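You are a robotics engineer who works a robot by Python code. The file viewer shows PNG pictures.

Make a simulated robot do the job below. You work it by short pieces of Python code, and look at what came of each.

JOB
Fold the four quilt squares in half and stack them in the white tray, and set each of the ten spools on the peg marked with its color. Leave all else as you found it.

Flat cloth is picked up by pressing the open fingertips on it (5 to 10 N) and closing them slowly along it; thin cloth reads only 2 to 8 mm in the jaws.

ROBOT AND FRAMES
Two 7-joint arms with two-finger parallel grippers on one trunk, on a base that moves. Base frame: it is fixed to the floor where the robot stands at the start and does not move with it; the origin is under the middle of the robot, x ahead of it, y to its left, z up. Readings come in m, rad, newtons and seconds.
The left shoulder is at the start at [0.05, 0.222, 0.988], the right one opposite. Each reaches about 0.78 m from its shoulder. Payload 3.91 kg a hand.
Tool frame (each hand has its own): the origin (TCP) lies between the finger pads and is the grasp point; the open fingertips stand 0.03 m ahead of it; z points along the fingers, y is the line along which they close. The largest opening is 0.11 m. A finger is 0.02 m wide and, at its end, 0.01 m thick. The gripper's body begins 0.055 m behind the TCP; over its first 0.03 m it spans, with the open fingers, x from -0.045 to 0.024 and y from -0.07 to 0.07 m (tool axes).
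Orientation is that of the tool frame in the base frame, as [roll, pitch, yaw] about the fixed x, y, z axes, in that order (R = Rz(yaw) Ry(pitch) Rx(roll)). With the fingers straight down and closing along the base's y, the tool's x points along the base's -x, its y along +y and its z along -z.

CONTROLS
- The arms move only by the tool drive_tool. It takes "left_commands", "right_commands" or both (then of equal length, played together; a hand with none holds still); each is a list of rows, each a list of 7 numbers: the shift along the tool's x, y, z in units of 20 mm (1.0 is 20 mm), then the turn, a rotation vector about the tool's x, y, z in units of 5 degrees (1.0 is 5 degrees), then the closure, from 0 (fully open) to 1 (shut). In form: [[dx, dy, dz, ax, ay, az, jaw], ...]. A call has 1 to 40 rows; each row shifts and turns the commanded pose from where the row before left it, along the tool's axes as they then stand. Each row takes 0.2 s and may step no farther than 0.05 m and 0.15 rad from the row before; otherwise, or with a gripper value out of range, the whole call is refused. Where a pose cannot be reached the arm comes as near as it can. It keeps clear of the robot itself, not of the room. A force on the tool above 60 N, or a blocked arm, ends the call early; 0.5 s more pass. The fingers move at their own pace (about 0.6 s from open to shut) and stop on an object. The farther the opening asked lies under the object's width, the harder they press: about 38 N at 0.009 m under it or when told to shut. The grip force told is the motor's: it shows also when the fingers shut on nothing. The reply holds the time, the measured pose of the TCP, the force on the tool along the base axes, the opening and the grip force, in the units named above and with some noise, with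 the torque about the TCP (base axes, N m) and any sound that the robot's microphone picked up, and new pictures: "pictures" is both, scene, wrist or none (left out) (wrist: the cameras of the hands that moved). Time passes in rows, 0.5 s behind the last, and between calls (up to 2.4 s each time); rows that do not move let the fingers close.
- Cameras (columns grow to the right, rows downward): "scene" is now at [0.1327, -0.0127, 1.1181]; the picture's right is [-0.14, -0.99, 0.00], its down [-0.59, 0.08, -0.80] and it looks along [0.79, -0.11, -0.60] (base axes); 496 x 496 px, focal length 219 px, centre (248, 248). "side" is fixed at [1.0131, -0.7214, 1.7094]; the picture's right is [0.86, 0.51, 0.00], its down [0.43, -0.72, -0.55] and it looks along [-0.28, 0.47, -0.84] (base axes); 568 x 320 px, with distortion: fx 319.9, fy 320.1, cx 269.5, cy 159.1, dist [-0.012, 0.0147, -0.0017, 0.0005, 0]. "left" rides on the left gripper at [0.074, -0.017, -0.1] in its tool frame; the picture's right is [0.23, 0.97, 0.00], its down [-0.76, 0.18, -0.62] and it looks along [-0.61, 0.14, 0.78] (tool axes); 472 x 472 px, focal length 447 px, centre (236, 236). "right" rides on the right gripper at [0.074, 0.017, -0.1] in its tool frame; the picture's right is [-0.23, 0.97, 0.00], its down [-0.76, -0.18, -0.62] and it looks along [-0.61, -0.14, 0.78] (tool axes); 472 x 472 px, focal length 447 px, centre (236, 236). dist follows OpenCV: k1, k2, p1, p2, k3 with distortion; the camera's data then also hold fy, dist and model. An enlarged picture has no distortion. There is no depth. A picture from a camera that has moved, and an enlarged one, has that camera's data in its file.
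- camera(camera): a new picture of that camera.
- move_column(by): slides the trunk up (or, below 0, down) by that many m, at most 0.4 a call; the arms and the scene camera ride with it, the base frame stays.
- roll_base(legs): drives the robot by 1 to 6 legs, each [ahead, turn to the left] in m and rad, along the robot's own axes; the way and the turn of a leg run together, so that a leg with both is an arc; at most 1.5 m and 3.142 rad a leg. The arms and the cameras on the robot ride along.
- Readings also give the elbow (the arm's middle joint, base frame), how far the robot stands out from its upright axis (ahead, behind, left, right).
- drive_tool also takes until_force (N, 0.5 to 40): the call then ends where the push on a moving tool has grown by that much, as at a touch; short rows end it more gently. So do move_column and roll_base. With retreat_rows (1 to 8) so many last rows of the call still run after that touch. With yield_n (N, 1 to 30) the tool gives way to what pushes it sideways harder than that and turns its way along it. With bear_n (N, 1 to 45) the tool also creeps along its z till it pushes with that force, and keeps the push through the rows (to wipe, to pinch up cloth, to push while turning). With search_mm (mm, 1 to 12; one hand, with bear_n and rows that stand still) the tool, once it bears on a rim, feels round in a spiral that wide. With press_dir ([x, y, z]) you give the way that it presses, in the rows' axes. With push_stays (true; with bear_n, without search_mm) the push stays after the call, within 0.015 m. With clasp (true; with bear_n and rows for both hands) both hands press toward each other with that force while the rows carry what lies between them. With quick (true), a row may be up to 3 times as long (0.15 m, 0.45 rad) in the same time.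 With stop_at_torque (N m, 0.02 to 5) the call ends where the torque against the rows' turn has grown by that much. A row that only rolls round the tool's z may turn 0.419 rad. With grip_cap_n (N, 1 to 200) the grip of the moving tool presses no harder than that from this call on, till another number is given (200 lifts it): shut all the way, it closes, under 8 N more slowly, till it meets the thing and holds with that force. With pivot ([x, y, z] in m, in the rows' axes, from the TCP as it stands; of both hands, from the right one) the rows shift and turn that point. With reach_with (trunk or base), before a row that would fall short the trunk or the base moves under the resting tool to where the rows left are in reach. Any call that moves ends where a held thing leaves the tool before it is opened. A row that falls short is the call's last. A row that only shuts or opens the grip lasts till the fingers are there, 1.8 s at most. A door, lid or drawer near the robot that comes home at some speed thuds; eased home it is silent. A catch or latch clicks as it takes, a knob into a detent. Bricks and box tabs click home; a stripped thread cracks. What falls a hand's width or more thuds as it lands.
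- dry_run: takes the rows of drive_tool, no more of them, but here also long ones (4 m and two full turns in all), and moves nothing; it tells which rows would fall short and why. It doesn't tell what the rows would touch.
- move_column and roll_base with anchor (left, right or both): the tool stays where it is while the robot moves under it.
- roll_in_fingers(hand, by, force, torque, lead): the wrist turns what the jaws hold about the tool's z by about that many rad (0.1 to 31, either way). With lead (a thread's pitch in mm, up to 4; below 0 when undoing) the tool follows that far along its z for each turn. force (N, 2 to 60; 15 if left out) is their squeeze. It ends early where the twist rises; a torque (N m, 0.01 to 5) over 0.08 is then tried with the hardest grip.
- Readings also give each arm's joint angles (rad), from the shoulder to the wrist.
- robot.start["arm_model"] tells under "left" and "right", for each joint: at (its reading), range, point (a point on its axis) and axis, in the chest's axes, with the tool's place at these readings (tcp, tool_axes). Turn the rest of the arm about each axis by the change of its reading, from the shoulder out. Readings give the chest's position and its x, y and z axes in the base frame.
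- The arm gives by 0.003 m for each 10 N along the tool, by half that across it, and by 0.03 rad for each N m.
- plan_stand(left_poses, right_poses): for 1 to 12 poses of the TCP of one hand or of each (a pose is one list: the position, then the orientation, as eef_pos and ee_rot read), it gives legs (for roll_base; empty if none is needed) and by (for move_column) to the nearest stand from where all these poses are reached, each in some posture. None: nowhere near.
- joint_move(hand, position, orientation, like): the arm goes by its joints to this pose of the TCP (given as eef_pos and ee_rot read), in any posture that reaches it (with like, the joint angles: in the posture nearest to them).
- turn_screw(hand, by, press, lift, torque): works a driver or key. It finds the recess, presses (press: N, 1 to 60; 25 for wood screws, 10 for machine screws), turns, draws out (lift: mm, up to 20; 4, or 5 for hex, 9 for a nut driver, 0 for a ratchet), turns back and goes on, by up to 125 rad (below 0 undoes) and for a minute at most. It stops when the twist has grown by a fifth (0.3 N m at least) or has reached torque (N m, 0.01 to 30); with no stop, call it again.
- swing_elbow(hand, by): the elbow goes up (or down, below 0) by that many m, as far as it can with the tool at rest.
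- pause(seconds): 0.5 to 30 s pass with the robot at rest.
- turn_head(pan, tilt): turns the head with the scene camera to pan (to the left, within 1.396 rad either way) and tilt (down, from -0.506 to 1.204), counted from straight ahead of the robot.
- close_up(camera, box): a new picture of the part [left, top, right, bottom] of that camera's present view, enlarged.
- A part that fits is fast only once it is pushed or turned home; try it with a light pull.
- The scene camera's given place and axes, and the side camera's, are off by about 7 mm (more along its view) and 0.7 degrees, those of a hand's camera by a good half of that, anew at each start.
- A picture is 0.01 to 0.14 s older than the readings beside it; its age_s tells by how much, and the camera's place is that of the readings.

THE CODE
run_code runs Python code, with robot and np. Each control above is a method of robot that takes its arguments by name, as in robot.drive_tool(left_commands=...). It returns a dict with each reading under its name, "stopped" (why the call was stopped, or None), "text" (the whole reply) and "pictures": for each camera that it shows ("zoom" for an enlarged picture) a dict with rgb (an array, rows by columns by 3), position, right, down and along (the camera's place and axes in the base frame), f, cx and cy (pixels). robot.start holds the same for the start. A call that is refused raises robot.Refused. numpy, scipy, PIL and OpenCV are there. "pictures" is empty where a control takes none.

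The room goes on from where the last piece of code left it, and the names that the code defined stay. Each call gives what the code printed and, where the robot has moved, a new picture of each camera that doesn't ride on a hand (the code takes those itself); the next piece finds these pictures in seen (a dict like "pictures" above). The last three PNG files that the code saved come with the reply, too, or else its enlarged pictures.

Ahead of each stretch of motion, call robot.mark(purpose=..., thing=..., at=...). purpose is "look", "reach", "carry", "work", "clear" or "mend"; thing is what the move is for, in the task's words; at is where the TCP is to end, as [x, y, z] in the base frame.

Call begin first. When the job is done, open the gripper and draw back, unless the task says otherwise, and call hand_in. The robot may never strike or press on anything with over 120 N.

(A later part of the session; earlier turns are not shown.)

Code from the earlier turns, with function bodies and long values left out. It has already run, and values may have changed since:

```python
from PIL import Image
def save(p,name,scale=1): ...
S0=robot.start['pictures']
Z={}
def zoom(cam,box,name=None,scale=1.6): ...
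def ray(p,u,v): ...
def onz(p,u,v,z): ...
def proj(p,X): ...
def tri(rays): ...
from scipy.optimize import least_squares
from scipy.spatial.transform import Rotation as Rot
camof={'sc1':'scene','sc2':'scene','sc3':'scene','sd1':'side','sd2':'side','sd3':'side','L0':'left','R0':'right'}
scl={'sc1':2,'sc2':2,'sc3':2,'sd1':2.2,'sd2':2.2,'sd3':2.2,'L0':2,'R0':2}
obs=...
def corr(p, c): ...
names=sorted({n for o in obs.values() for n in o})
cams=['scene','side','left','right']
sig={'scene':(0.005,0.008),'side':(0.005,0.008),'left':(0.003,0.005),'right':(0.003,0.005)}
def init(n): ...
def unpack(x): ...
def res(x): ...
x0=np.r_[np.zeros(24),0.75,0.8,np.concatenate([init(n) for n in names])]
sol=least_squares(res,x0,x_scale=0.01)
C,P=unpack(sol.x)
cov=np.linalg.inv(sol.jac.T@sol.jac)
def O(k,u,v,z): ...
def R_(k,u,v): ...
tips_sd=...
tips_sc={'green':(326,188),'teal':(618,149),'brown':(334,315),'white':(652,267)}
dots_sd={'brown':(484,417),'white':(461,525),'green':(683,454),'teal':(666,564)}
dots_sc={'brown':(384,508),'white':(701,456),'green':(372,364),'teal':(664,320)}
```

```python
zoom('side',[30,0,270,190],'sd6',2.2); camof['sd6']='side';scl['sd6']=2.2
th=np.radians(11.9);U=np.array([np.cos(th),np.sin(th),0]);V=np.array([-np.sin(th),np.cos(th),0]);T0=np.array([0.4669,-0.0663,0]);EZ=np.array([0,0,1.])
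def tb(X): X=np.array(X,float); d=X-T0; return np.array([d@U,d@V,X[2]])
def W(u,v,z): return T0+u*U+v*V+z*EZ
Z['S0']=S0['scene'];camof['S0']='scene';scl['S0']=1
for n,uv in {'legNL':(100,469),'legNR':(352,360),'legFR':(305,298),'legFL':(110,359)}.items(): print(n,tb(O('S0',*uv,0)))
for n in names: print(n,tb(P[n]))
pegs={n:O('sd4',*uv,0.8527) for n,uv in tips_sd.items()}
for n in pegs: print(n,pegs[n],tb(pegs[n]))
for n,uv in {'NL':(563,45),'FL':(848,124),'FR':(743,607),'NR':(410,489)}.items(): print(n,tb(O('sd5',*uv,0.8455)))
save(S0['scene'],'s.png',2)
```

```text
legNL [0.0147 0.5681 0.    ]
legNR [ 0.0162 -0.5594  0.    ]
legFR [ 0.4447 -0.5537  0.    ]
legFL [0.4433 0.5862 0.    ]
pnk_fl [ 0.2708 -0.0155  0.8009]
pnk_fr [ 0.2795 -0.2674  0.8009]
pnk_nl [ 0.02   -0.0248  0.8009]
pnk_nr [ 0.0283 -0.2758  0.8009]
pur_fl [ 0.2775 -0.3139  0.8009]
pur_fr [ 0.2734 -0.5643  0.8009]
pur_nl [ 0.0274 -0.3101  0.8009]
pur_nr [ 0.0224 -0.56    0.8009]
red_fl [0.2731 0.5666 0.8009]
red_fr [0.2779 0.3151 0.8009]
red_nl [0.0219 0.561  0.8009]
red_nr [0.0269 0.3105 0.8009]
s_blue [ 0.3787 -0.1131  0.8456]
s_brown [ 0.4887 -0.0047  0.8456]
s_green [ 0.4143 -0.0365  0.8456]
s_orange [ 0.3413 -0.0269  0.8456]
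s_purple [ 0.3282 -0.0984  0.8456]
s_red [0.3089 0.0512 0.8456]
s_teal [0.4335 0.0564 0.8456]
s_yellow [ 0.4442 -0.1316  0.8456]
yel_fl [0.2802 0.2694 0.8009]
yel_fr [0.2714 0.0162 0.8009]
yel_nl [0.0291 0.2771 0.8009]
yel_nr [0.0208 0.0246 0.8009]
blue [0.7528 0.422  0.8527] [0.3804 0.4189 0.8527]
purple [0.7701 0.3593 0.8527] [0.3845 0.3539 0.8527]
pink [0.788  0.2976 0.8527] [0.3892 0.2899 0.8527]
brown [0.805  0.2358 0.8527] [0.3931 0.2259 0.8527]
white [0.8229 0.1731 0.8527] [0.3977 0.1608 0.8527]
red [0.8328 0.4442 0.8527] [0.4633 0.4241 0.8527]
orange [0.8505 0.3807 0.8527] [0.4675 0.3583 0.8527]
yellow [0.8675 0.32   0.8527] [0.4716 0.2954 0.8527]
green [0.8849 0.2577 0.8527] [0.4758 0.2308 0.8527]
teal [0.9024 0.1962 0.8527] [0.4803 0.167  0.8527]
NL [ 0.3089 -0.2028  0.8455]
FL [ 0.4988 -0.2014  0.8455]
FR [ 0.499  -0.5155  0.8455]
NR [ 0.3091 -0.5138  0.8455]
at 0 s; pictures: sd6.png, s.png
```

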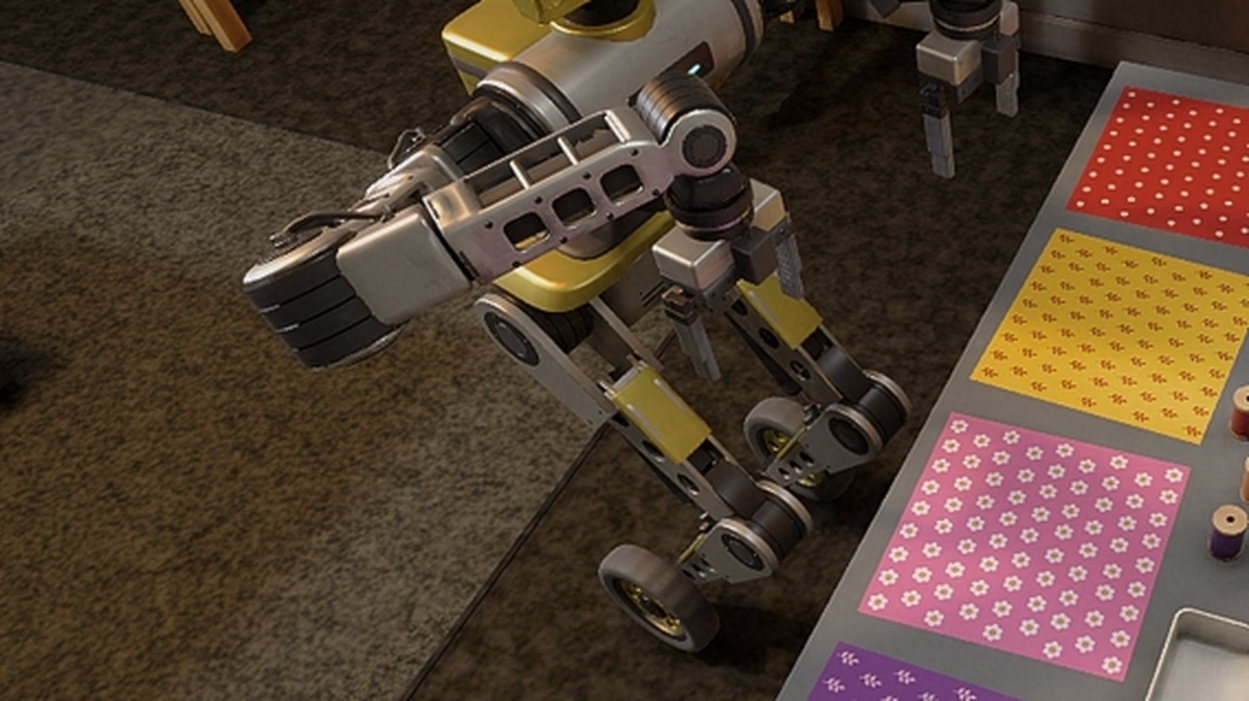

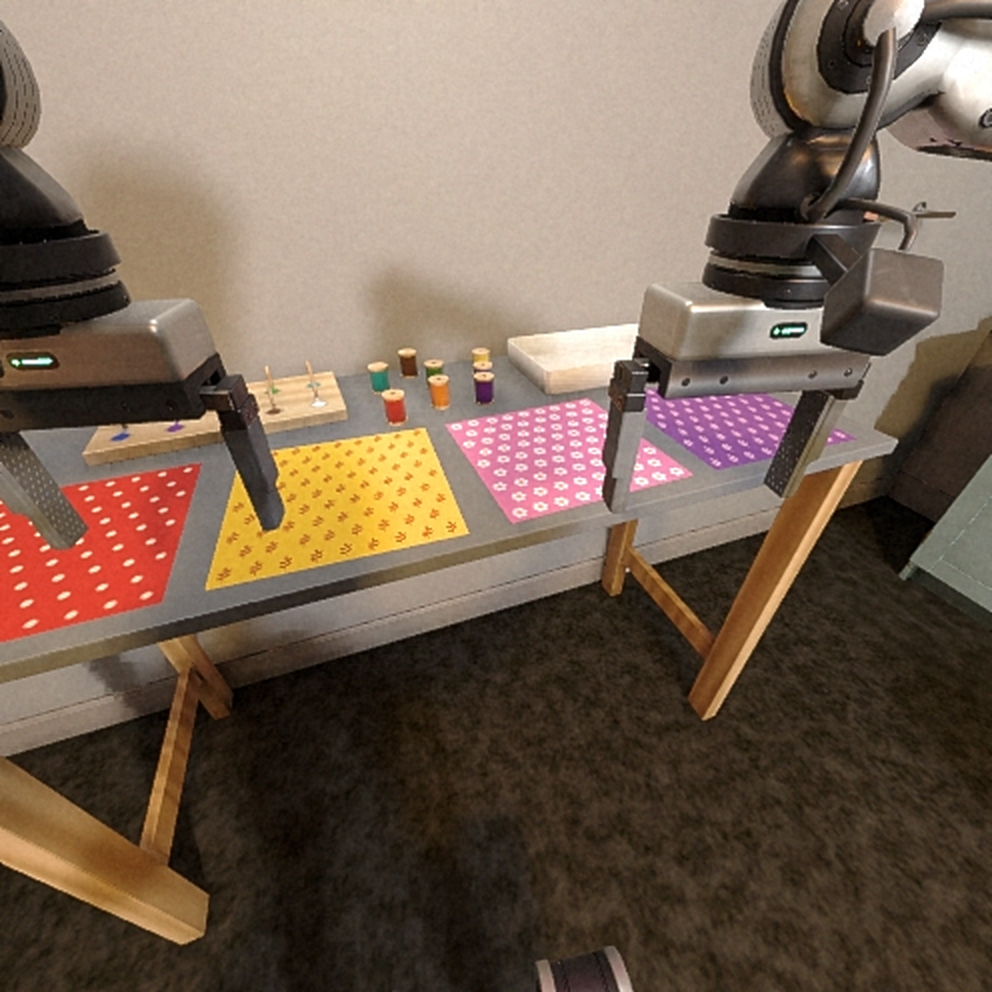

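```python
def Oy(k,u,v,y):
    o,d=R_(k,u,v);return o+d*(y-o[1])/d[1]
print('wheel bottom',O('sd6',680,650,0),'hub',[Oy('sd6',655,600,y) for y in(-.15,-.2,-.25)])
print('knee',[Oy('sd6',738,551,y) for y in(-.15,-.2,-.25)])
print('hip',[Oy('sd6',512,335,y) for y in(-.1,-.15,-.2)])
print('pelvis front right',[Oy('sd6',575,290,y) for y in(-.08,-.1,-.13)])
print('pelvis front mid',[Oy('sd6',635,255,y) for y in(0,-.03)])
print('chest led',[Oy('sd6',694,70,y) for y in(0,.03)])
zoom('side',[110,0,200,90],'sd7',2.2)
AM=robot.start['arm_model']
def fk(h,q,full=False):
    m=AM[h];R=np.eye(3);t=np.zeros(3);pts=[]
    for i in range(7):
        a=np.array(m['axis'][i]);a=a/np.linalg.norm(a);p=np.array(m['point'][i])
        pts.append(R@p+t)
        Ri=Rot.from_rotvec(a*(q[i]-m['at'][i])).as_matrix()
        t=t+R@(p-Ri@p);R=R@Ri
    pos=R@np.array(m['tcp'])+t;Rt=R@np.array(m['tool_axes']).T
    return (pos,Rt,pts) if full else (pos,Rt)
print(fk('left',AM['left']['at'],True))
r=robot.dry_run(left_commands=[[0,0,0,0,0,18,0]],right_commands=[[0,0,0,0,0,-18,0]]);print(r['text'])
r=robot.dry_run(left_commands=[[0,0,0,0,0,-18,0]],right_commands=[[0,0,0,0,0,18,0]]);print(r['text']);print(r.keys())
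```

```text
wheel bottom [-0.0623 -0.2     0.    ] hub [array([-0.1573, -0.15  ,  0.0126]), array([-0.055 , -0.2   ,  0.1614]), array([ 0.0474, -0.25  ,  0.3102])]
knee [array([ 0.1335, -0.15  ,  0.371 ]), array([ 0.2104, -0.2   ,  0.4885]), array([ 0.2873, -0.25  ,  0.6059])]
hip [array([-0.2553, -0.1   ,  0.5445]), array([-0.1533, -0.15  ,  0.6385]), array([-0.0513, -0.2   ,  0.7325])]
pelvis front right [array([-0.0887, -0.08  ,  0.6887]), array([-0.0543, -0.1   ,  0.7206]), array([-0.0028, -0.13  ,  0.7685])]
pelvis front mid [array([-0.0587,  0.    ,  0.6978]), array([-0.0141, -0.03  ,  0.74  ])]
chest led [array([0.1511, 0.    , 1.0228]), array([0.1153, 0.03  , 0.9941])]
(array([ 0.3737,  0.1525, -0.0359]), array([[-1.    , -0.0013, -0.0008],
       [-0.0013,  1.    ,  0.001 ],
       [ 0.0008,  0.001 , -1.    ]]), [array([0.05  , 0.1578, 0.    ]), array([0.05  , 0.2222, 0.    ]), array([0.1081, 0.2833, 0.0294]), array([0.2562, 0.4111, 0.1037]), array([0.3052, 0.3335, 0.1254]), array([0.3738, 0.1523, 0.1541]), array([0.3738, 0.1524, 0.0991])])
left hand would fall short: row 1 (row 1: joint 6, 7 at its end (1 is at the shoulder); short by 0.001 m and 0.384 rad; another posture of the arm reaches the last pose; with reach_with the robot looks for a place from which the rows are in reach)
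right hand would fall short: row 1 (row 1: joint 6, 7 at its end (1 is at the shoulder); short by 0.001 m and 0.419 rad; another posture of the arm reaches the last pose; with reach_with the robot looks for a place from which the rows are in reach)
every row is in reach
dict_keys(['stopped', 'text', 'every row is in reach', 'pictures'])
at 0 s; pictures: scene, side, sd7.png
```

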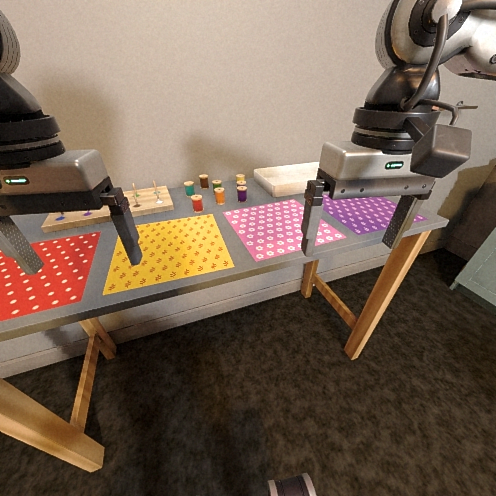

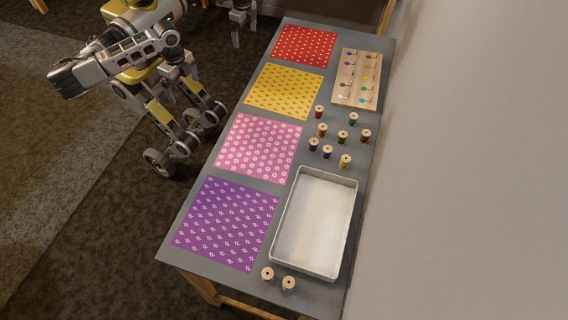

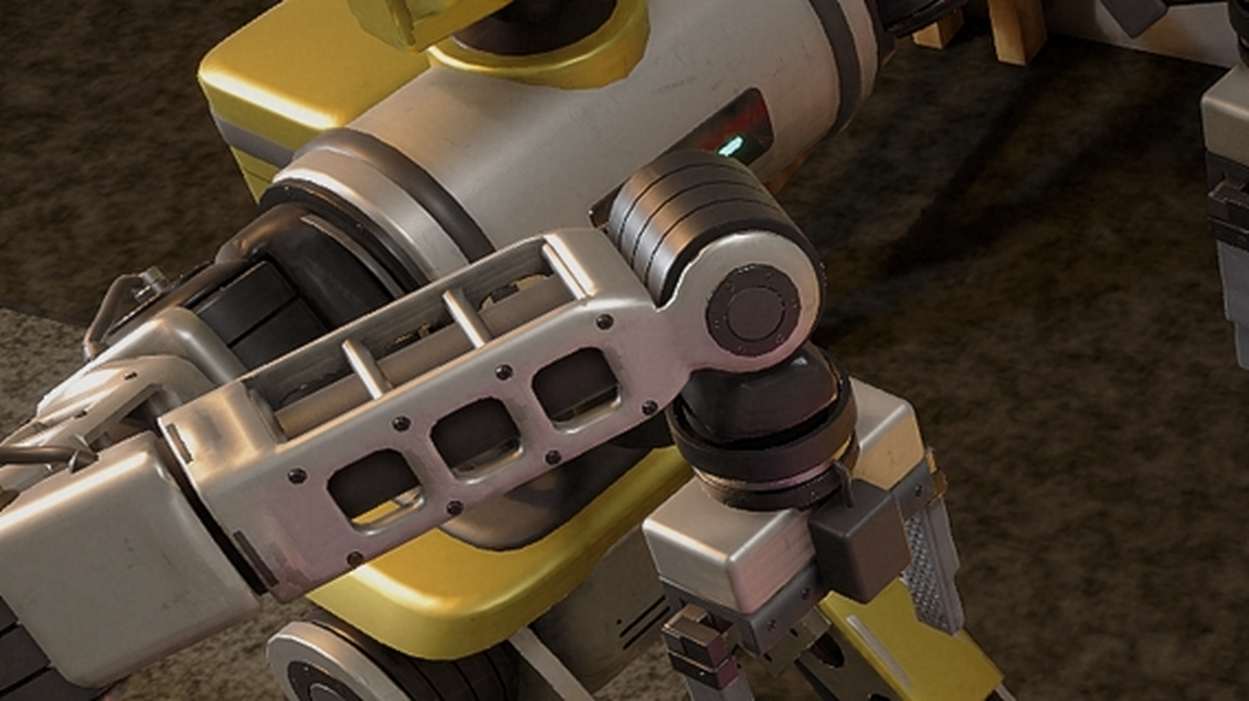

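```python
def Rz(a): return Rot.from_euler('z',a).as_matrix()
RT=Rz(th)
def tool_uv(xhead,zdir):
    """tool rotation (table axes) with z along zdir, x near heading xhead"""
    z=np.array(zdir,float);z/=np.linalg.norm(z)
    x=np.array([np.cos(xhead),np.sin(xhead),0.]);x-=z*(x@z);x/=np.linalg.norm(x)
    return np.stack([x,np.cross(z,x),z],1)
def clothR(h,tilt=0,out=10,yaw=0):
    s=1 if h=='left' else -1
    R0=tool_uv(-s*np.pi/2,[0,0,-1])
    return Rz(np.radians(yaw))@Rot.from_euler('y',-np.radians(tilt)).as_matrix()@Rot.from_euler('x',-s*np.radians(out)).as_matrix()@R0
def spoolR(head,tilt):
    return Rz(np.radians(head))@Rot.from_euler('y',-np.radians(tilt)).as_matrix()@tool_uv(np.pi,[0,0,-1])
print(clothR('left',25,10),spoolR(0,30))
def ik(h,p,R,stand,zc,q0=None,wq=0.002):
    Rb=Rz(np.radians(stand[2]));pl=Rb.T@(np.array(p)-np.array([stand[0],stand[1],zc]));Rl=Rb.T@R
    rg=np.array(AM[h]['range']);q0=np.array(AM[h]['at'] if q0 is None else q0)
    def f(q):
        a,b,pts=fk(h,q,True)
        m=np.minimum(q-rg[:,0],rg[:,1]-q)
        return np.r_[(a-pl)*10,Rot.from_matrix(b@Rl.T).as_rotvec()*2,wq*(q-q0),0.05*np.maximum(0,0.35-m),0.1*max(0,-0.05-pts[3][2])]
    s=least_squares(f,np.clip(q0,rg[:,0]+1e-3,rg[:,1]-1e-3),bounds=(rg[:,0],rg[:,1]),max_nfev=60)
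    q=s.x;a,b,pts=fk(h,q,True);m=np.minimum(q-rg[:,0],rg[:,1]-q)
    return dict(q=q,err=np.linalg.norm(a-pl),aerr=np.linalg.norm(Rot.from_matrix(b@Rl.T).as_rotvec()),m=m.min(),j=m.argmin()+1,elbow=pts[3],wrist=pts[5],d=np.linalg.norm(pts[5]-pts[1]))
def rep(n,h,p,R,stand,zc):
    s=ik(h,p,R,stand,zc);print(f"{n:14s}{h[0]} err {s['err']:.3f} {s['aerr']:.2f} margin {s['m']:.2f} j{s['j']} d {s['d']:.3f} q",np.round(s['q'],2),'el',np.round(s['elbow'],2));return s
def clothposes(n,uc,vc,z,stand,zc,tilt=0):
    for h,s in(('left',1),('right',-1)):
        R=clothR(h,tilt);rep(n,h,np.array([uc,vc+s*.105,z])-0.03*R[:,2],R,stand,zc)
zc=1.08
for st in [(-0.28,0.19,15),(-0.28,0.15,20)]:
    print(st);clothposes('red',.15,.438,.8,st,zc);clothposes('red up',.15,.438,1.0,st,zc)
for st in [(-0.14,-0.14,-10),(-0.14,-0.14,0)]:
    print(st)
    clothposes('yel',.15,.146,.8,st,zc);clothposes('pink',.15,-.146,.8,st,zc);clothposes('pink up',.15,-.146,1.0,st,zc);clothposes('pur',.15,-.437,.8,st,zc)
    clothposes('tray hi',.47,-.358,.97,st,zc,25);clothposes('tray lo',.37,-.358,.82,st,zc,25)
```

```text
[[-0.0734 -0.9063  0.4162]
 [-0.9848 -0.     -0.1736]
 [ 0.1574 -0.4226 -0.8925]] [[-0.866  0.     0.5  ]
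 [ 0.     1.     0.   ]
 [-0.5    0.    -0.866]]
(-0.28, 0.19, 15)
red           l err 0.000 0.00 margin 0.73 j6 d 0.473 q [ 1.6   0.77 -1.83  1.4  -1.34  1.28 -1.25] el [0.28 0.41 0.  ]
red           r err 0.000 0.00 margin 0.60 j3 d 0.451 q [ 1.71  0.2  -1.97  1.53 -1.4   1.04 -0.04] el [ 0.34 -0.26  0.03]
red up        l err 0.000 0.00 margin 0.35 j6 d 0.488 q [ 1.98  0.73 -1.78  1.31 -1.13  1.66 -1.24] el [0.27 0.41 0.09]
red up        r err 0.000 0.00 margin 0.58 j2 d 0.467 q [ 2.2   0.18 -1.98  1.44 -0.88  1.25 -0.23] el [ 0.29 -0.26  0.17]
(-0.28, 0.15, 20)
red           l err 0.000 0.00 margin 0.69 j6 d 0.507 q [ 1.58  0.64 -1.82  1.19 -1.29  1.32 -1.42] el [ 0.3   0.39 -0.  ]
red           r err 0.000 0.00 margin 0.59 j3 d 0.460 q [ 1.72  0.19 -1.98  1.48 -1.38  1.04  0.01] el [ 0.34 -0.26  0.03]
red up        l err 0.000 0.00 margin 0.35 j6 d 0.521 q [ 1.98  0.59 -1.86  1.09 -1.07  1.66 -1.43] el [0.29 0.37 0.1 ]
red up        r err 0.000 0.00 margin 0.56 j2 d 0.476 q [ 2.19  0.16 -1.99  1.39 -0.88  1.26 -0.18] el [ 0.3  -0.25  0.16]
(-0.14, -0.14, -10)
yel           l err 0.000 0.00 margin 0.33 j4 d 0.305 q [ 1.71  2.07 -1.9   2.19 -1.57  1.39 -1.29] el [-0.07  0.49 -0.02]
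yel           r err 0.000 0.00 margin 0.02 j2 d 0.468 q [ 1.34 -0.38 -1.62  1.43 -1.8   1.41  0.07] el [ 0.31 -0.09 -0.06]
pink          l err 0.000 0.00 margin 0.02 j4 d 0.224 q [ 1.45  1.03 -1.75  2.5  -1.85  1.28  0.09] el [ 0.22  0.47 -0.02]
pink          r err 0.000 0.00 margin 0.30 j4 d 0.297 q [ 1.63  0.6  -1.88  2.22 -1.67  1.15 -0.13] el [ 0.31 -0.38  0.01]
pink up       l err 0.000 0.00 margin 0.13 j4 d 0.255 q [ 2.32  1.   -1.76  2.38 -0.97  1.42 -0.05] el [0.18 0.46 0.12]
pink up       r err 0.000 0.00 margin 0.39 j4 d 0.321 q [ 2.4   0.58 -1.94  2.12 -0.84  1.2  -0.43] el [ 0.23 -0.37  0.19]
pur           l err 0.000 0.00 margin 0.34 j2 d 0.421 q [ 1.49 -0.06 -1.71  1.68 -1.73  1.29  0.37] el [ 0.34  0.18 -0.03]
pur           r err 0.000 0.00 margin 0.48 j3 d 0.357 q [ 1.84  1.41 -2.08  1.97 -1.46  1.27 -1.24] el [ 0.11 -0.51  0.01]
tray hi       l err 0.000 0.00 margin 0.52 j2 d 0.523 q [ 1.85  0.11 -1.75  1.08 -1.57  1.23 -0.44] el [0.34 0.24 0.08]
tray hi       r err 0.000 0.00 margin 0.72 j3 d 0.532 q [ 1.87  0.56 -1.85  1.01 -1.22  1.14 -1.38] el [ 0.3  -0.36  0.07]
tray lo       l err 0.000 0.00 margin 0.61 j2 d 0.441 q [ 1.64  0.21 -1.86  1.58 -1.97  1.13  0.08] el [0.34 0.27 0.01]
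tray lo       r err 0.000 0.00 margin 0.66 j3 d 0.434 q [ 1.66  0.91 -1.91  1.62 -1.6   0.84 -1.06] el [ 0.25 -0.44  0.01]
(-0.14, -0.14, 0)
yel           l err 0.000 0.00 margin 0.40 j4 d 0.323 q [ 1.72  1.74 -1.93  2.11 -1.54  1.33 -1.21] el [ 0.02  0.52 -0.01]
yel           r err 0.000 0.00 margin 0.20 j2 d 0.441 q [ 1.38 -0.2  -1.62  1.58 -1.8   1.39  0.22] el [ 0.33 -0.14 -0.06]
pink          l err 0.000 0.00 margin 0.16 j4 d 0.262 q [ 1.45  0.8  -1.72  2.35 -1.79  1.29 -0.01] el [ 0.27  0.42 -0.03]
pink          r err 0.000 0.00 margin 0.15 j4 d 0.259 q [ 1.57  0.84 -1.84  2.37 -1.76  1.21 -0.03] el [ 0.26 -0.43 -0.01]
pink up       l err 0.000 0.00 margin 0.26 j4 d 0.289 q [ 2.29  0.78 -1.79  2.25 -0.96  1.33 -0.19] el [0.22 0.42 0.15]
pink up       r err 0.000 0.00 margin 0.25 j4 d 0.286 q [ 2.45  0.79 -1.96  2.26 -0.89  1.26 -0.28] el [ 0.2  -0.42  0.17]
pur           l err 0.000 0.00 margin 0.16 j2 d 0.450 q [ 1.37 -0.24 -1.62  1.53 -1.8   1.39  0.21] el [ 0.33  0.13 -0.06]
pur           r err 0.000 0.00 margin 0.43 j4 d 0.330 q [ 1.86  1.76 -2.04  2.08 -1.55  1.37 -1.25] el [ 0.02 -0.52 -0.02]
tray hi       l err 0.000 0.00 margin 0.20 j2 d 0.561 q [ 1.76 -0.2  -1.58  0.73 -1.66  1.27 -0.65] el [0.33 0.14 0.05]
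tray hi       r err 0.000 0.00 margin 0.68 j3 d 0.496 q [ 1.94  0.89 -1.89  1.26 -1.32  1.15 -1.27] el [ 0.24 -0.44  0.07]
tray lo       l err 0.000 0.00 margin 0.38 j2 d 0.477 q [ 1.59 -0.02 -1.81  1.38 -1.94  1.11 -0.07] el [0.35 0.2  0.  ]
tray lo       r err 0.000 0.00 margin 0.60 j3 d 0.399 q [ 1.72  1.21 -1.97  1.78 -1.68  0.85 -0.99] el [ 0.17 -0.49  0.01]
at 0 s; pictures: none, as the robot has not moved
```

```python
from scipy.spatial.transform import Slerp
from scipy.ndimage import gaussian_filter1d
ST={k:v for k,v in robot.start.items()}
JAW={'left':0.,'right':0.}
def upd(r):
    for k,v in r.items():
        if k not in('pictures',): ST[k]=v
    return r
def pose(h): return np.array(ST[h+'_eef_pos'],float),Rot.from_euler('xyz',ST[h+'_ee_rot']).as_matrix()
def jaw_of(w): return float(np.clip(1-w/0.11,0,1))
def to_rows(p0,R0,samples):
    rows=[]
    for p,R,j in samples:
        rows.append([*(R0.T@(p-p0)/0.02),*(Rot.from_matrix(R0.T@R).as_rotvec()/np.radians(5)),float(np.clip(j,0,1))]);p0,R0=p,R
    return [[float(a) for a in r] for r in rows]
def plan(wps,speed=0.035,turn=0.12,smooth=0.02,n=None,ease=True,start=None):
    """wps: {hand:[(pos,R,jaw),...]} same length for both; returns {hand:samples}"""
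    hs=list(wps);K=len(wps[hs[0]])
    full={h:[(*(pose(h) if start is None else start[h]),JAW[h])]+list(wps[h]) for h in hs}
    seg=[max(max(np.linalg.norm(full[h][i+1][0]-full[h][i][0])/speed,Rot.from_matrix(full[h][i][1].T@full[h][i+1][1]).magnitude()/turn) for h in hs)+1e-3 for i in range(K)]
    s=np.r_[0,np.cumsum(seg)];L=s[-1]
    if n is None: n=int(np.ceil(L+(2 if ease else 0)))
    g=np.linspace(0,L,1001);t=np.linspace(0,1,2001)
    a=min(0.5,2.0/n) if ease else 1e-6
    vel=np.clip(np.minimum(t,1-t)/a,0,1);cum=np.cumsum(vel);cum=(cum-cum[0])/(cum[-1]-cum[0])
    ss=np.interp(np.arange(1,n+1)/n,t,cum)*L
    out={}
    for h in hs:
        Pp=np.array([w[0] for w in full[h]]);D=np.stack([np.interp(g,s,Pp[:,i]) for i in range(3)],1)
        if smooth and K>1:
            E=np.r_[2*D[0]-D[:0:-1],D,2*D[-1]-D[-2::-1]]
            D=gaussian_filter1d(E,min(250,smooth/speed/L*1000),axis=0)[1000:2001]
        sl=Slerp(s,Rot.from_matrix([w[1] for w in full[h]]))
        out[h]=[(np.array([np.interp(x,g,D[:,i]) for i in range(3)]),sl(min(x,L)).as_matrix(),np.interp(x,s,[w[2] for w in full[h]])) for x in ss]
    return out
def cmds(pl,hold=0):
    return {h+'_commands':to_rows(*pose(h),s+[s[-1]]*hold) for h,s in pl.items()}
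def status():
    print('t',ST['t'],'stopped',ST['stopped'],'base',ST['robot x, y, heading'],'chest',ST['chest position'])
    for h in('left','right'):
        print(h,'uvz',tb(ST[h+'_eef_pos']),'F',ST[h+'_wrist_force'],'w',ST[h+'_width'],'g',ST[h+'_grip_force'],'q',ST[h+'_joint angles'],'elbow z',ST[h+'_elbow'][2])
def drive(pl,hold=0,check=True,**kw):
    c=cmds(pl,hold)
    if check:
        d=robot.dry_run(**c)
        if not d.get('every row is in reach',False) and 'every row is in reach' not in d['text']:
            print('DRY:',d['text']);raise RuntimeError('short')
    kw.setdefault('pictures','none')
    r=upd(robot.drive_tool(**c,**kw))
    for h,s in pl.items(): JAW[h]=s[-1][2]
    if r['stopped']: print('STOPPED',r['text'])
    return r
for out in (0,5,10,15):
  for half in (0.105,0.095):
    w={}
    for h,s in(('left',1),('right',-1)):
        R=clothR(h,0,out);w[h]=[(np.array([.42,s*half,0.87])-0.03*R[:,2],R,0.4)]
    print(out,half,robot.dry_run(**cmds(plan(w)))['text'])
```

```text
0 0.105 every row is in reach
0 0.095 every row is in reach
5 0.105 every row is in reach
5 0.095 every row is in reach
10 0.105 every row is in reach
10 0.095 every row is in reach
15 0.105 every row is in reach
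15 0.095 every row is in reach
at 0 s; pictures: scene, side
```

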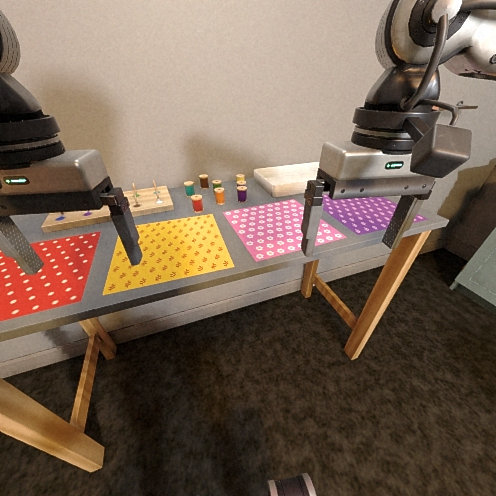

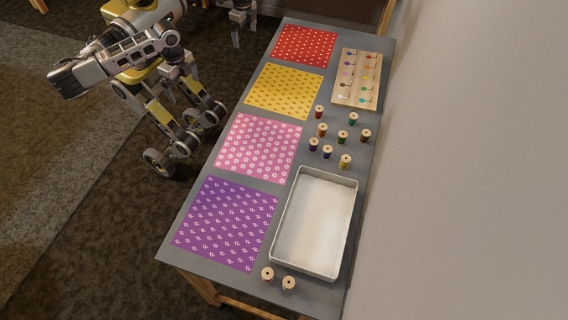

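```python
def marg(st,zc,items):
    out=[]
    for n,uc,vc,z,tilt in items:
        for h,s in(('left',1),('right',-1)):
            R=clothR(h,tilt);k=ik(h,np.array([uc,vc+s*.105,z])-0.03*R[:,2],R,st,zc)
            out.append(f"{n}{h[0]} {k['m']:.2f}j{k['j']} d{k['d']:.2f}"+(' X' if k['err']>0.002 or k['aerr']>0.02 else ''))
    print(st,zc,' | '.join(out))
items=[('y',.15,.146,.8,0),('pk',.15,-.146,.8,0),('pu',.15,-.437,.8,0),('T',.47,-.358,.98,25)]
for st in [(-0.15,-0.15,-3),(-0.16,-0.15,-5),(-0.16,-0.17,-3),(-0.15,-0.12,-7),(-0.17,-0.18,0)]:
    for zc_ in (1.04,1.1): marg(st,zc_,items)
```

```text
(-0.15, -0.15, -3) 1.04 yl 0.41j4 d0.33 | yr 0.11j2 d0.46 | pkl 0.12j4 d0.25 | pkr 0.21j4 d0.28 | pul 0.25j2 d0.43 | pur 0.44j4 d0.33 | Tl 0.27j2 d0.56 | Tr 0.71j3 d0.52
(-0.15, -0.15, -3) 1.1 yl 0.45j4 d0.33 | yr 0.11j2 d0.47 | pkl 0.16j4 d0.26 | pkr 0.26j4 d0.29 | pul 0.25j2 d0.44 | pur 0.45j3 d0.34 | Tl 0.32j2 d0.55 | Tr 0.69j3 d0.51
(-0.16, -0.15, -5) 1.04 yl 0.42j4 d0.33 | yr 0.08j2 d0.47 | pkl 0.12j4 d0.25 | pkr 0.28j4 d0.29 | pul 0.30j2 d0.43 | pur 0.50j4 d0.35 | Tl 0.30j2 d0.56 | Tr 0.72j3 d0.54
(-0.16, -0.15, -5) 1.1 yl 0.46j4 d0.34 | yr 0.08j2 d0.48 | pkl 0.17j4 d0.26 | pkr 0.32j4 d0.30 | pul 0.29j2 d0.44 | pur 0.45j3 d0.36 | Tl 0.35j2 d0.55 | Tr 0.70j3 d0.53
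(-0.16, -0.17, -3) 1.04 yl 0.50j4 d0.35 | yr 0.04j2 d0.48 | pkl 0.13j4 d0.25 | pkr 0.28j4 d0.29 | pul 0.33j2 d0.42 | pur 0.43j4 d0.33 | Tl 0.32j2 d0.56 | Tr 0.71j3 d0.53
(-0.16, -0.17, -3) 1.1 yl 0.53j4 d0.36 | yr 0.04j2 d0.49 | pkl 0.18j4 d0.27 | pkr 0.32j4 d0.30 | pul 0.32j2 d0.43 | pur 0.45j3 d0.34 | Tl 0.36j2 d0.55 | Tr 0.69j3 d0.52
(-0.15, -0.12, -7) 1.04 yl 0.30j4 d0.30 | yr 0.14j2 d0.45 | pkl 0.09j4 d0.24 | pkr 0.25j4 d0.28 | pul 0.23j2 d0.45 | pur 0.55j3 d0.36 | Tl 0.28j2 d0.56 | Tr 0.73j3 d0.55
(-0.15, -0.12, -7) 1.1 yl 0.34j4 d0.31 | yr 0.14j2 d0.45 | pkl 0.14j4 d0.26 | pkr 0.29j4 d0.30 | pul 0.23j2 d0.46 | pur 0.46j3 d0.37 | Tl 0.33j2 d0.55 | Tr 0.71j3 d0.53
(-0.17, -0.18, 0) 1.04 yl 0.53j6 d0.37 | yr 0.07j2 d0.49 | pkl 0.21j4 d0.27 | pkr 0.28j4 d0.29 | pul 0.31j2 d0.43 | pur 0.41j4 d0.32 | Tl 0.19j2 d0.58 | Tr 0.70j3 d0.53
(-0.17, -0.18, 0) 1.1 yl 0.60j3 d0.38 | yr 0.07j2 d0.49 | pkl 0.25j4 d0.29 | pkr 0.32j4 d0.30 | pul 0.30j2 d0.44 | pur 0.45j4 d0.33 | Tl 0.26j2 d0.57 | Tr 0.68j3 d0.51
at 0 s; pictures: none, as the robot has not moved
```

```python
from PIL import ImageDraw
def overlay(p,pts,name,scale=2,lines=None,r=3):
    im=Image.fromarray(p['rgb'].astype(np.uint8));im=im.resize((int(im.width*scale),int(im.height*scale)),Image.LANCZOS);d=ImageDraw.Draw(im)
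    for X in pts:
        u,v=proj(p,X)*scale;d.ellipse([u-r,v-r,u+r,v+r],outline=(0,255,0))
    for L in lines or []:
        d.line([tuple(proj(p,X)*scale) for X in L],fill=(0,255,255),width=1)
    im.save(name)
pz=corr(zoom('scene',[290,70,490,270]),C['scene'])
p,R=pose('right');cp=S0['right']
B=np.stack([cp['right'],cp['down'],cp['along']],1)
def boxlines(c,B,lo,hi):
    import itertools
    L=[]
    for ax in range(3):
        o=[i for i in range(3) if i!=ax]
        for a,b in itertools.product((0,1),(0,1)):
            x=np.zeros((2,3));x[0,ax]=lo[ax];x[1,ax]=hi[ax];x[:,o[0]]=(lo,hi)[a][o[0]];x[:,o[1]]=(lo,hi)[b][o[1]]
            L.append([c+B@x[0],c+B@x[1]])
    return L
Ls=boxlines(cp['position'],B,[-.021,-.021,-.025],[.021,.021,0])+boxlines(p,R,[-.024,-.07,-.085],[.024,.07,-.055])
pts=[cp['position'],p,p+R@[0,.055,.03],p+R@[0,-.055,.03]]
overlay(pz,pts,'o.png',2,Ls)
pz=corr(zoom('side',[140,25,200,80]),C['side']);overlay(pz,pts,'o2.png',2,Ls)
```

```text
at 0 s; pictures: o.png, o2.png
```

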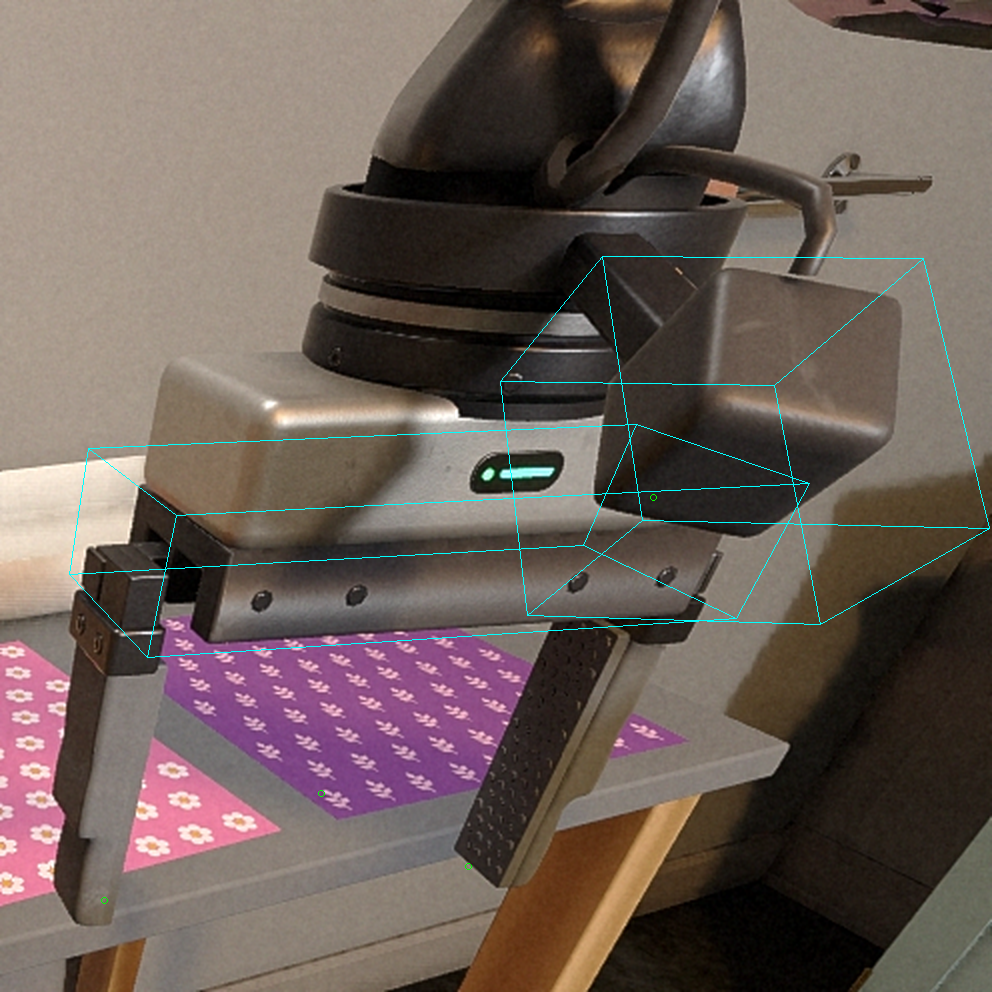

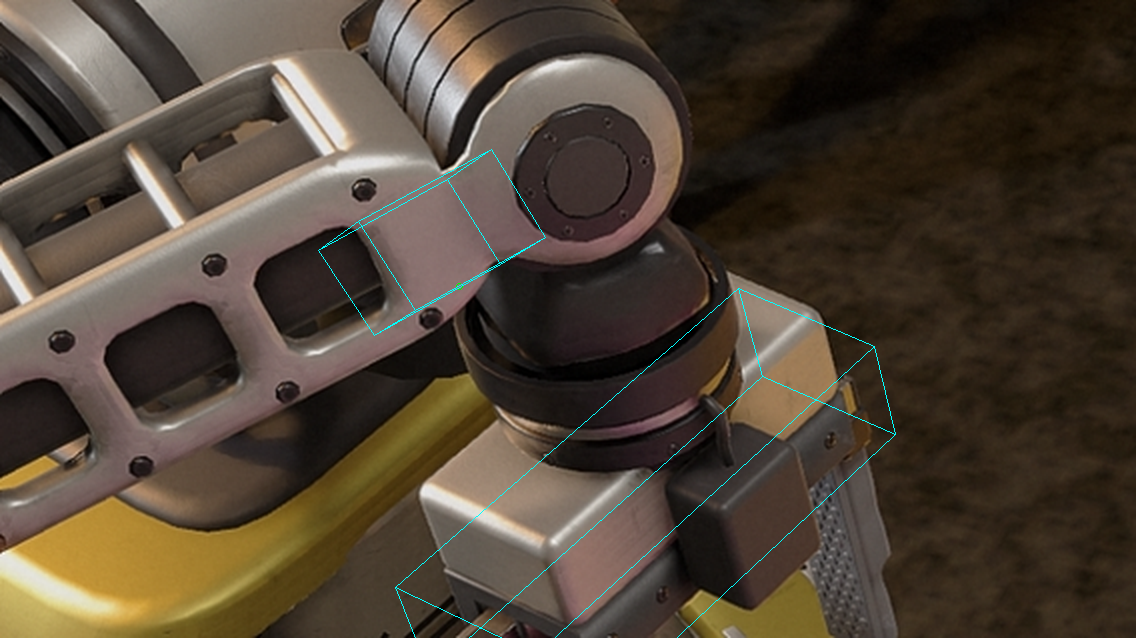

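```python
def base_uv():
    x,y,a=ST['robot x, y, heading'];q=tb([x,y,0]);return np.array([q[0],q[1],np.degrees(a-th)])
print(base_uv())
robot.mark(purpose='reach',thing='red quilt square',at=list(W(.15,.438,.83)))
r=upd(robot.move_column(by=0.1));print(r['text'])
r=upd(robot.roll_base(legs=[[0.15,np.radians(27)]]));print(r['text']);print(base_uv())
```

```text
[ -0.4468   0.1631 -11.8427]
t: 1.8
left_eef_pos: [0.3738, 0.1526, 1.0515]
left_ee_rot: [3.14, -0.002, -3.14]
left_wrist_force: [1.0, -0.1, -2.8]
left_torque: [0.07, 0.0, -0.01]
left_width: 0.11
left_grip_force: 0.1
left_joint angles: [2.04, 0.752, -1.604, 1.934, -1.143, 1.717, -1.932]
left_elbow: [0.256, 0.411, 1.192]
right_eef_pos: [0.3552, -0.1922, 1.0561]
right_ee_rot: [3.141, 0.0, 3.14]
right_wrist_force: [-1.0, -0.6, -0.7]
right_torque: [0.34, -0.01, 0.11]
right_width: 0.11
right_grip_force: 0.1
right_joint angles: [2.196, 0.892, -1.745, 2.021, -1.084, 1.688, -2.018]
right_elbow: [0.216, -0.442, 1.203]
trunk travel left (down, up): [-0.33, 0.152]
robot x, y, heading: [-0.0039, 0.0012, 0.001]
stands out: [0.42, 0.29, 0.47, 0.5]
chest position: [0.0001, 0.0, 1.0877]
chest axes: [[1.0, 0.0, -0.0001], [0.0, 1.0, 0.0], [0.0001, 0.0, 1.0]]
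head pan, tilt: [-0.136, 0.642]
t: 3.9
left_eef_pos: [0.4073, 0.3423, 1.0528]
left_ee_rot: [3.142, -0.002, -2.663]
left_wrist_force: [0.4, 1.5, -1.0]
left_torque: [-0.14, -0.06, -0.01]
left_width: 0.11
left_grip_force: 0.1
left_joint angles: [2.042, 0.752, -1.602, 1.932, -1.143, 1.721, -1.934]
left_elbow: [0.184, 0.518, 1.192]
right_eef_pos: [0.5485, 0.0271, 1.0573]
right_ee_rot: [-3.142, 0.002, -2.667]
right_wrist_force: [-0.6, -1.7, -1.3]
right_torque: [0.37, -0.05, 0.19]
right_width: 0.11
right_grip_force: 0.1
right_joint angles: [2.196, 0.892, -1.742, 2.021, -1.082, 1.691, -2.016]
right_elbow: [0.539, -0.258, 1.203]
trunk travel left (down, up): [-0.33, 0.153]
robot x, y, heading: [0.1463, 0.0344, 0.476]
stands out: [0.42, 0.29, 0.47, 0.5]
chest position: [0.1449, 0.0351, 1.0877]
chest axes: [[0.8887, 0.4585, 0.0], [-0.4585, 0.8887, -0.0001], [0.0, 0.0001, 1.0]]
head pan, tilt: [-0.136, 0.642]
[-0.2929  0.1646 15.3728]
at 4 s; pictures: scene, side
```

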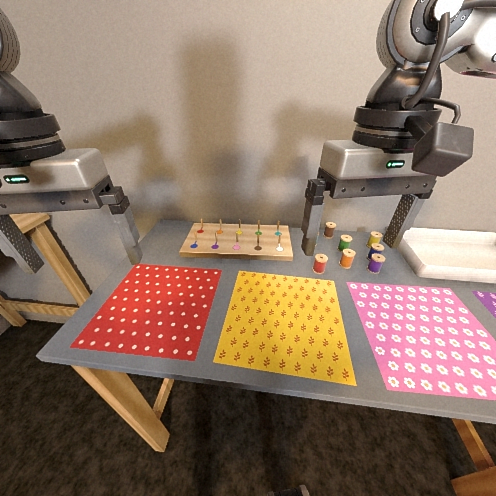

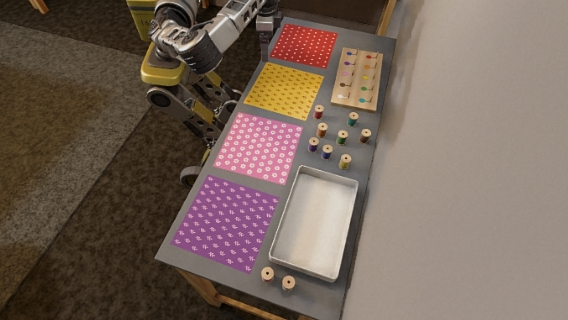

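```python
def cam(c): return robot.camera(camera=c)['pictures'][c]
def reg(k,c,p,s=2): Z[k]=p;camof[k]=c;scl[k]=s
reg('L1','left',cam('left'));reg('R1','right',cam('right'));reg('sc5','scene',zoom('scene',[175,170,300,295]))
allp=[P[n] for n in names]+list(pegs.values())
for k in ['L1','R1','sc5']: overlay(corr(Z[k],C[camof[k]]),allp,k+'.png',2,r=6)
```

```text
at 4 s; pictures: L1.png, R1.png, sc5.png
```

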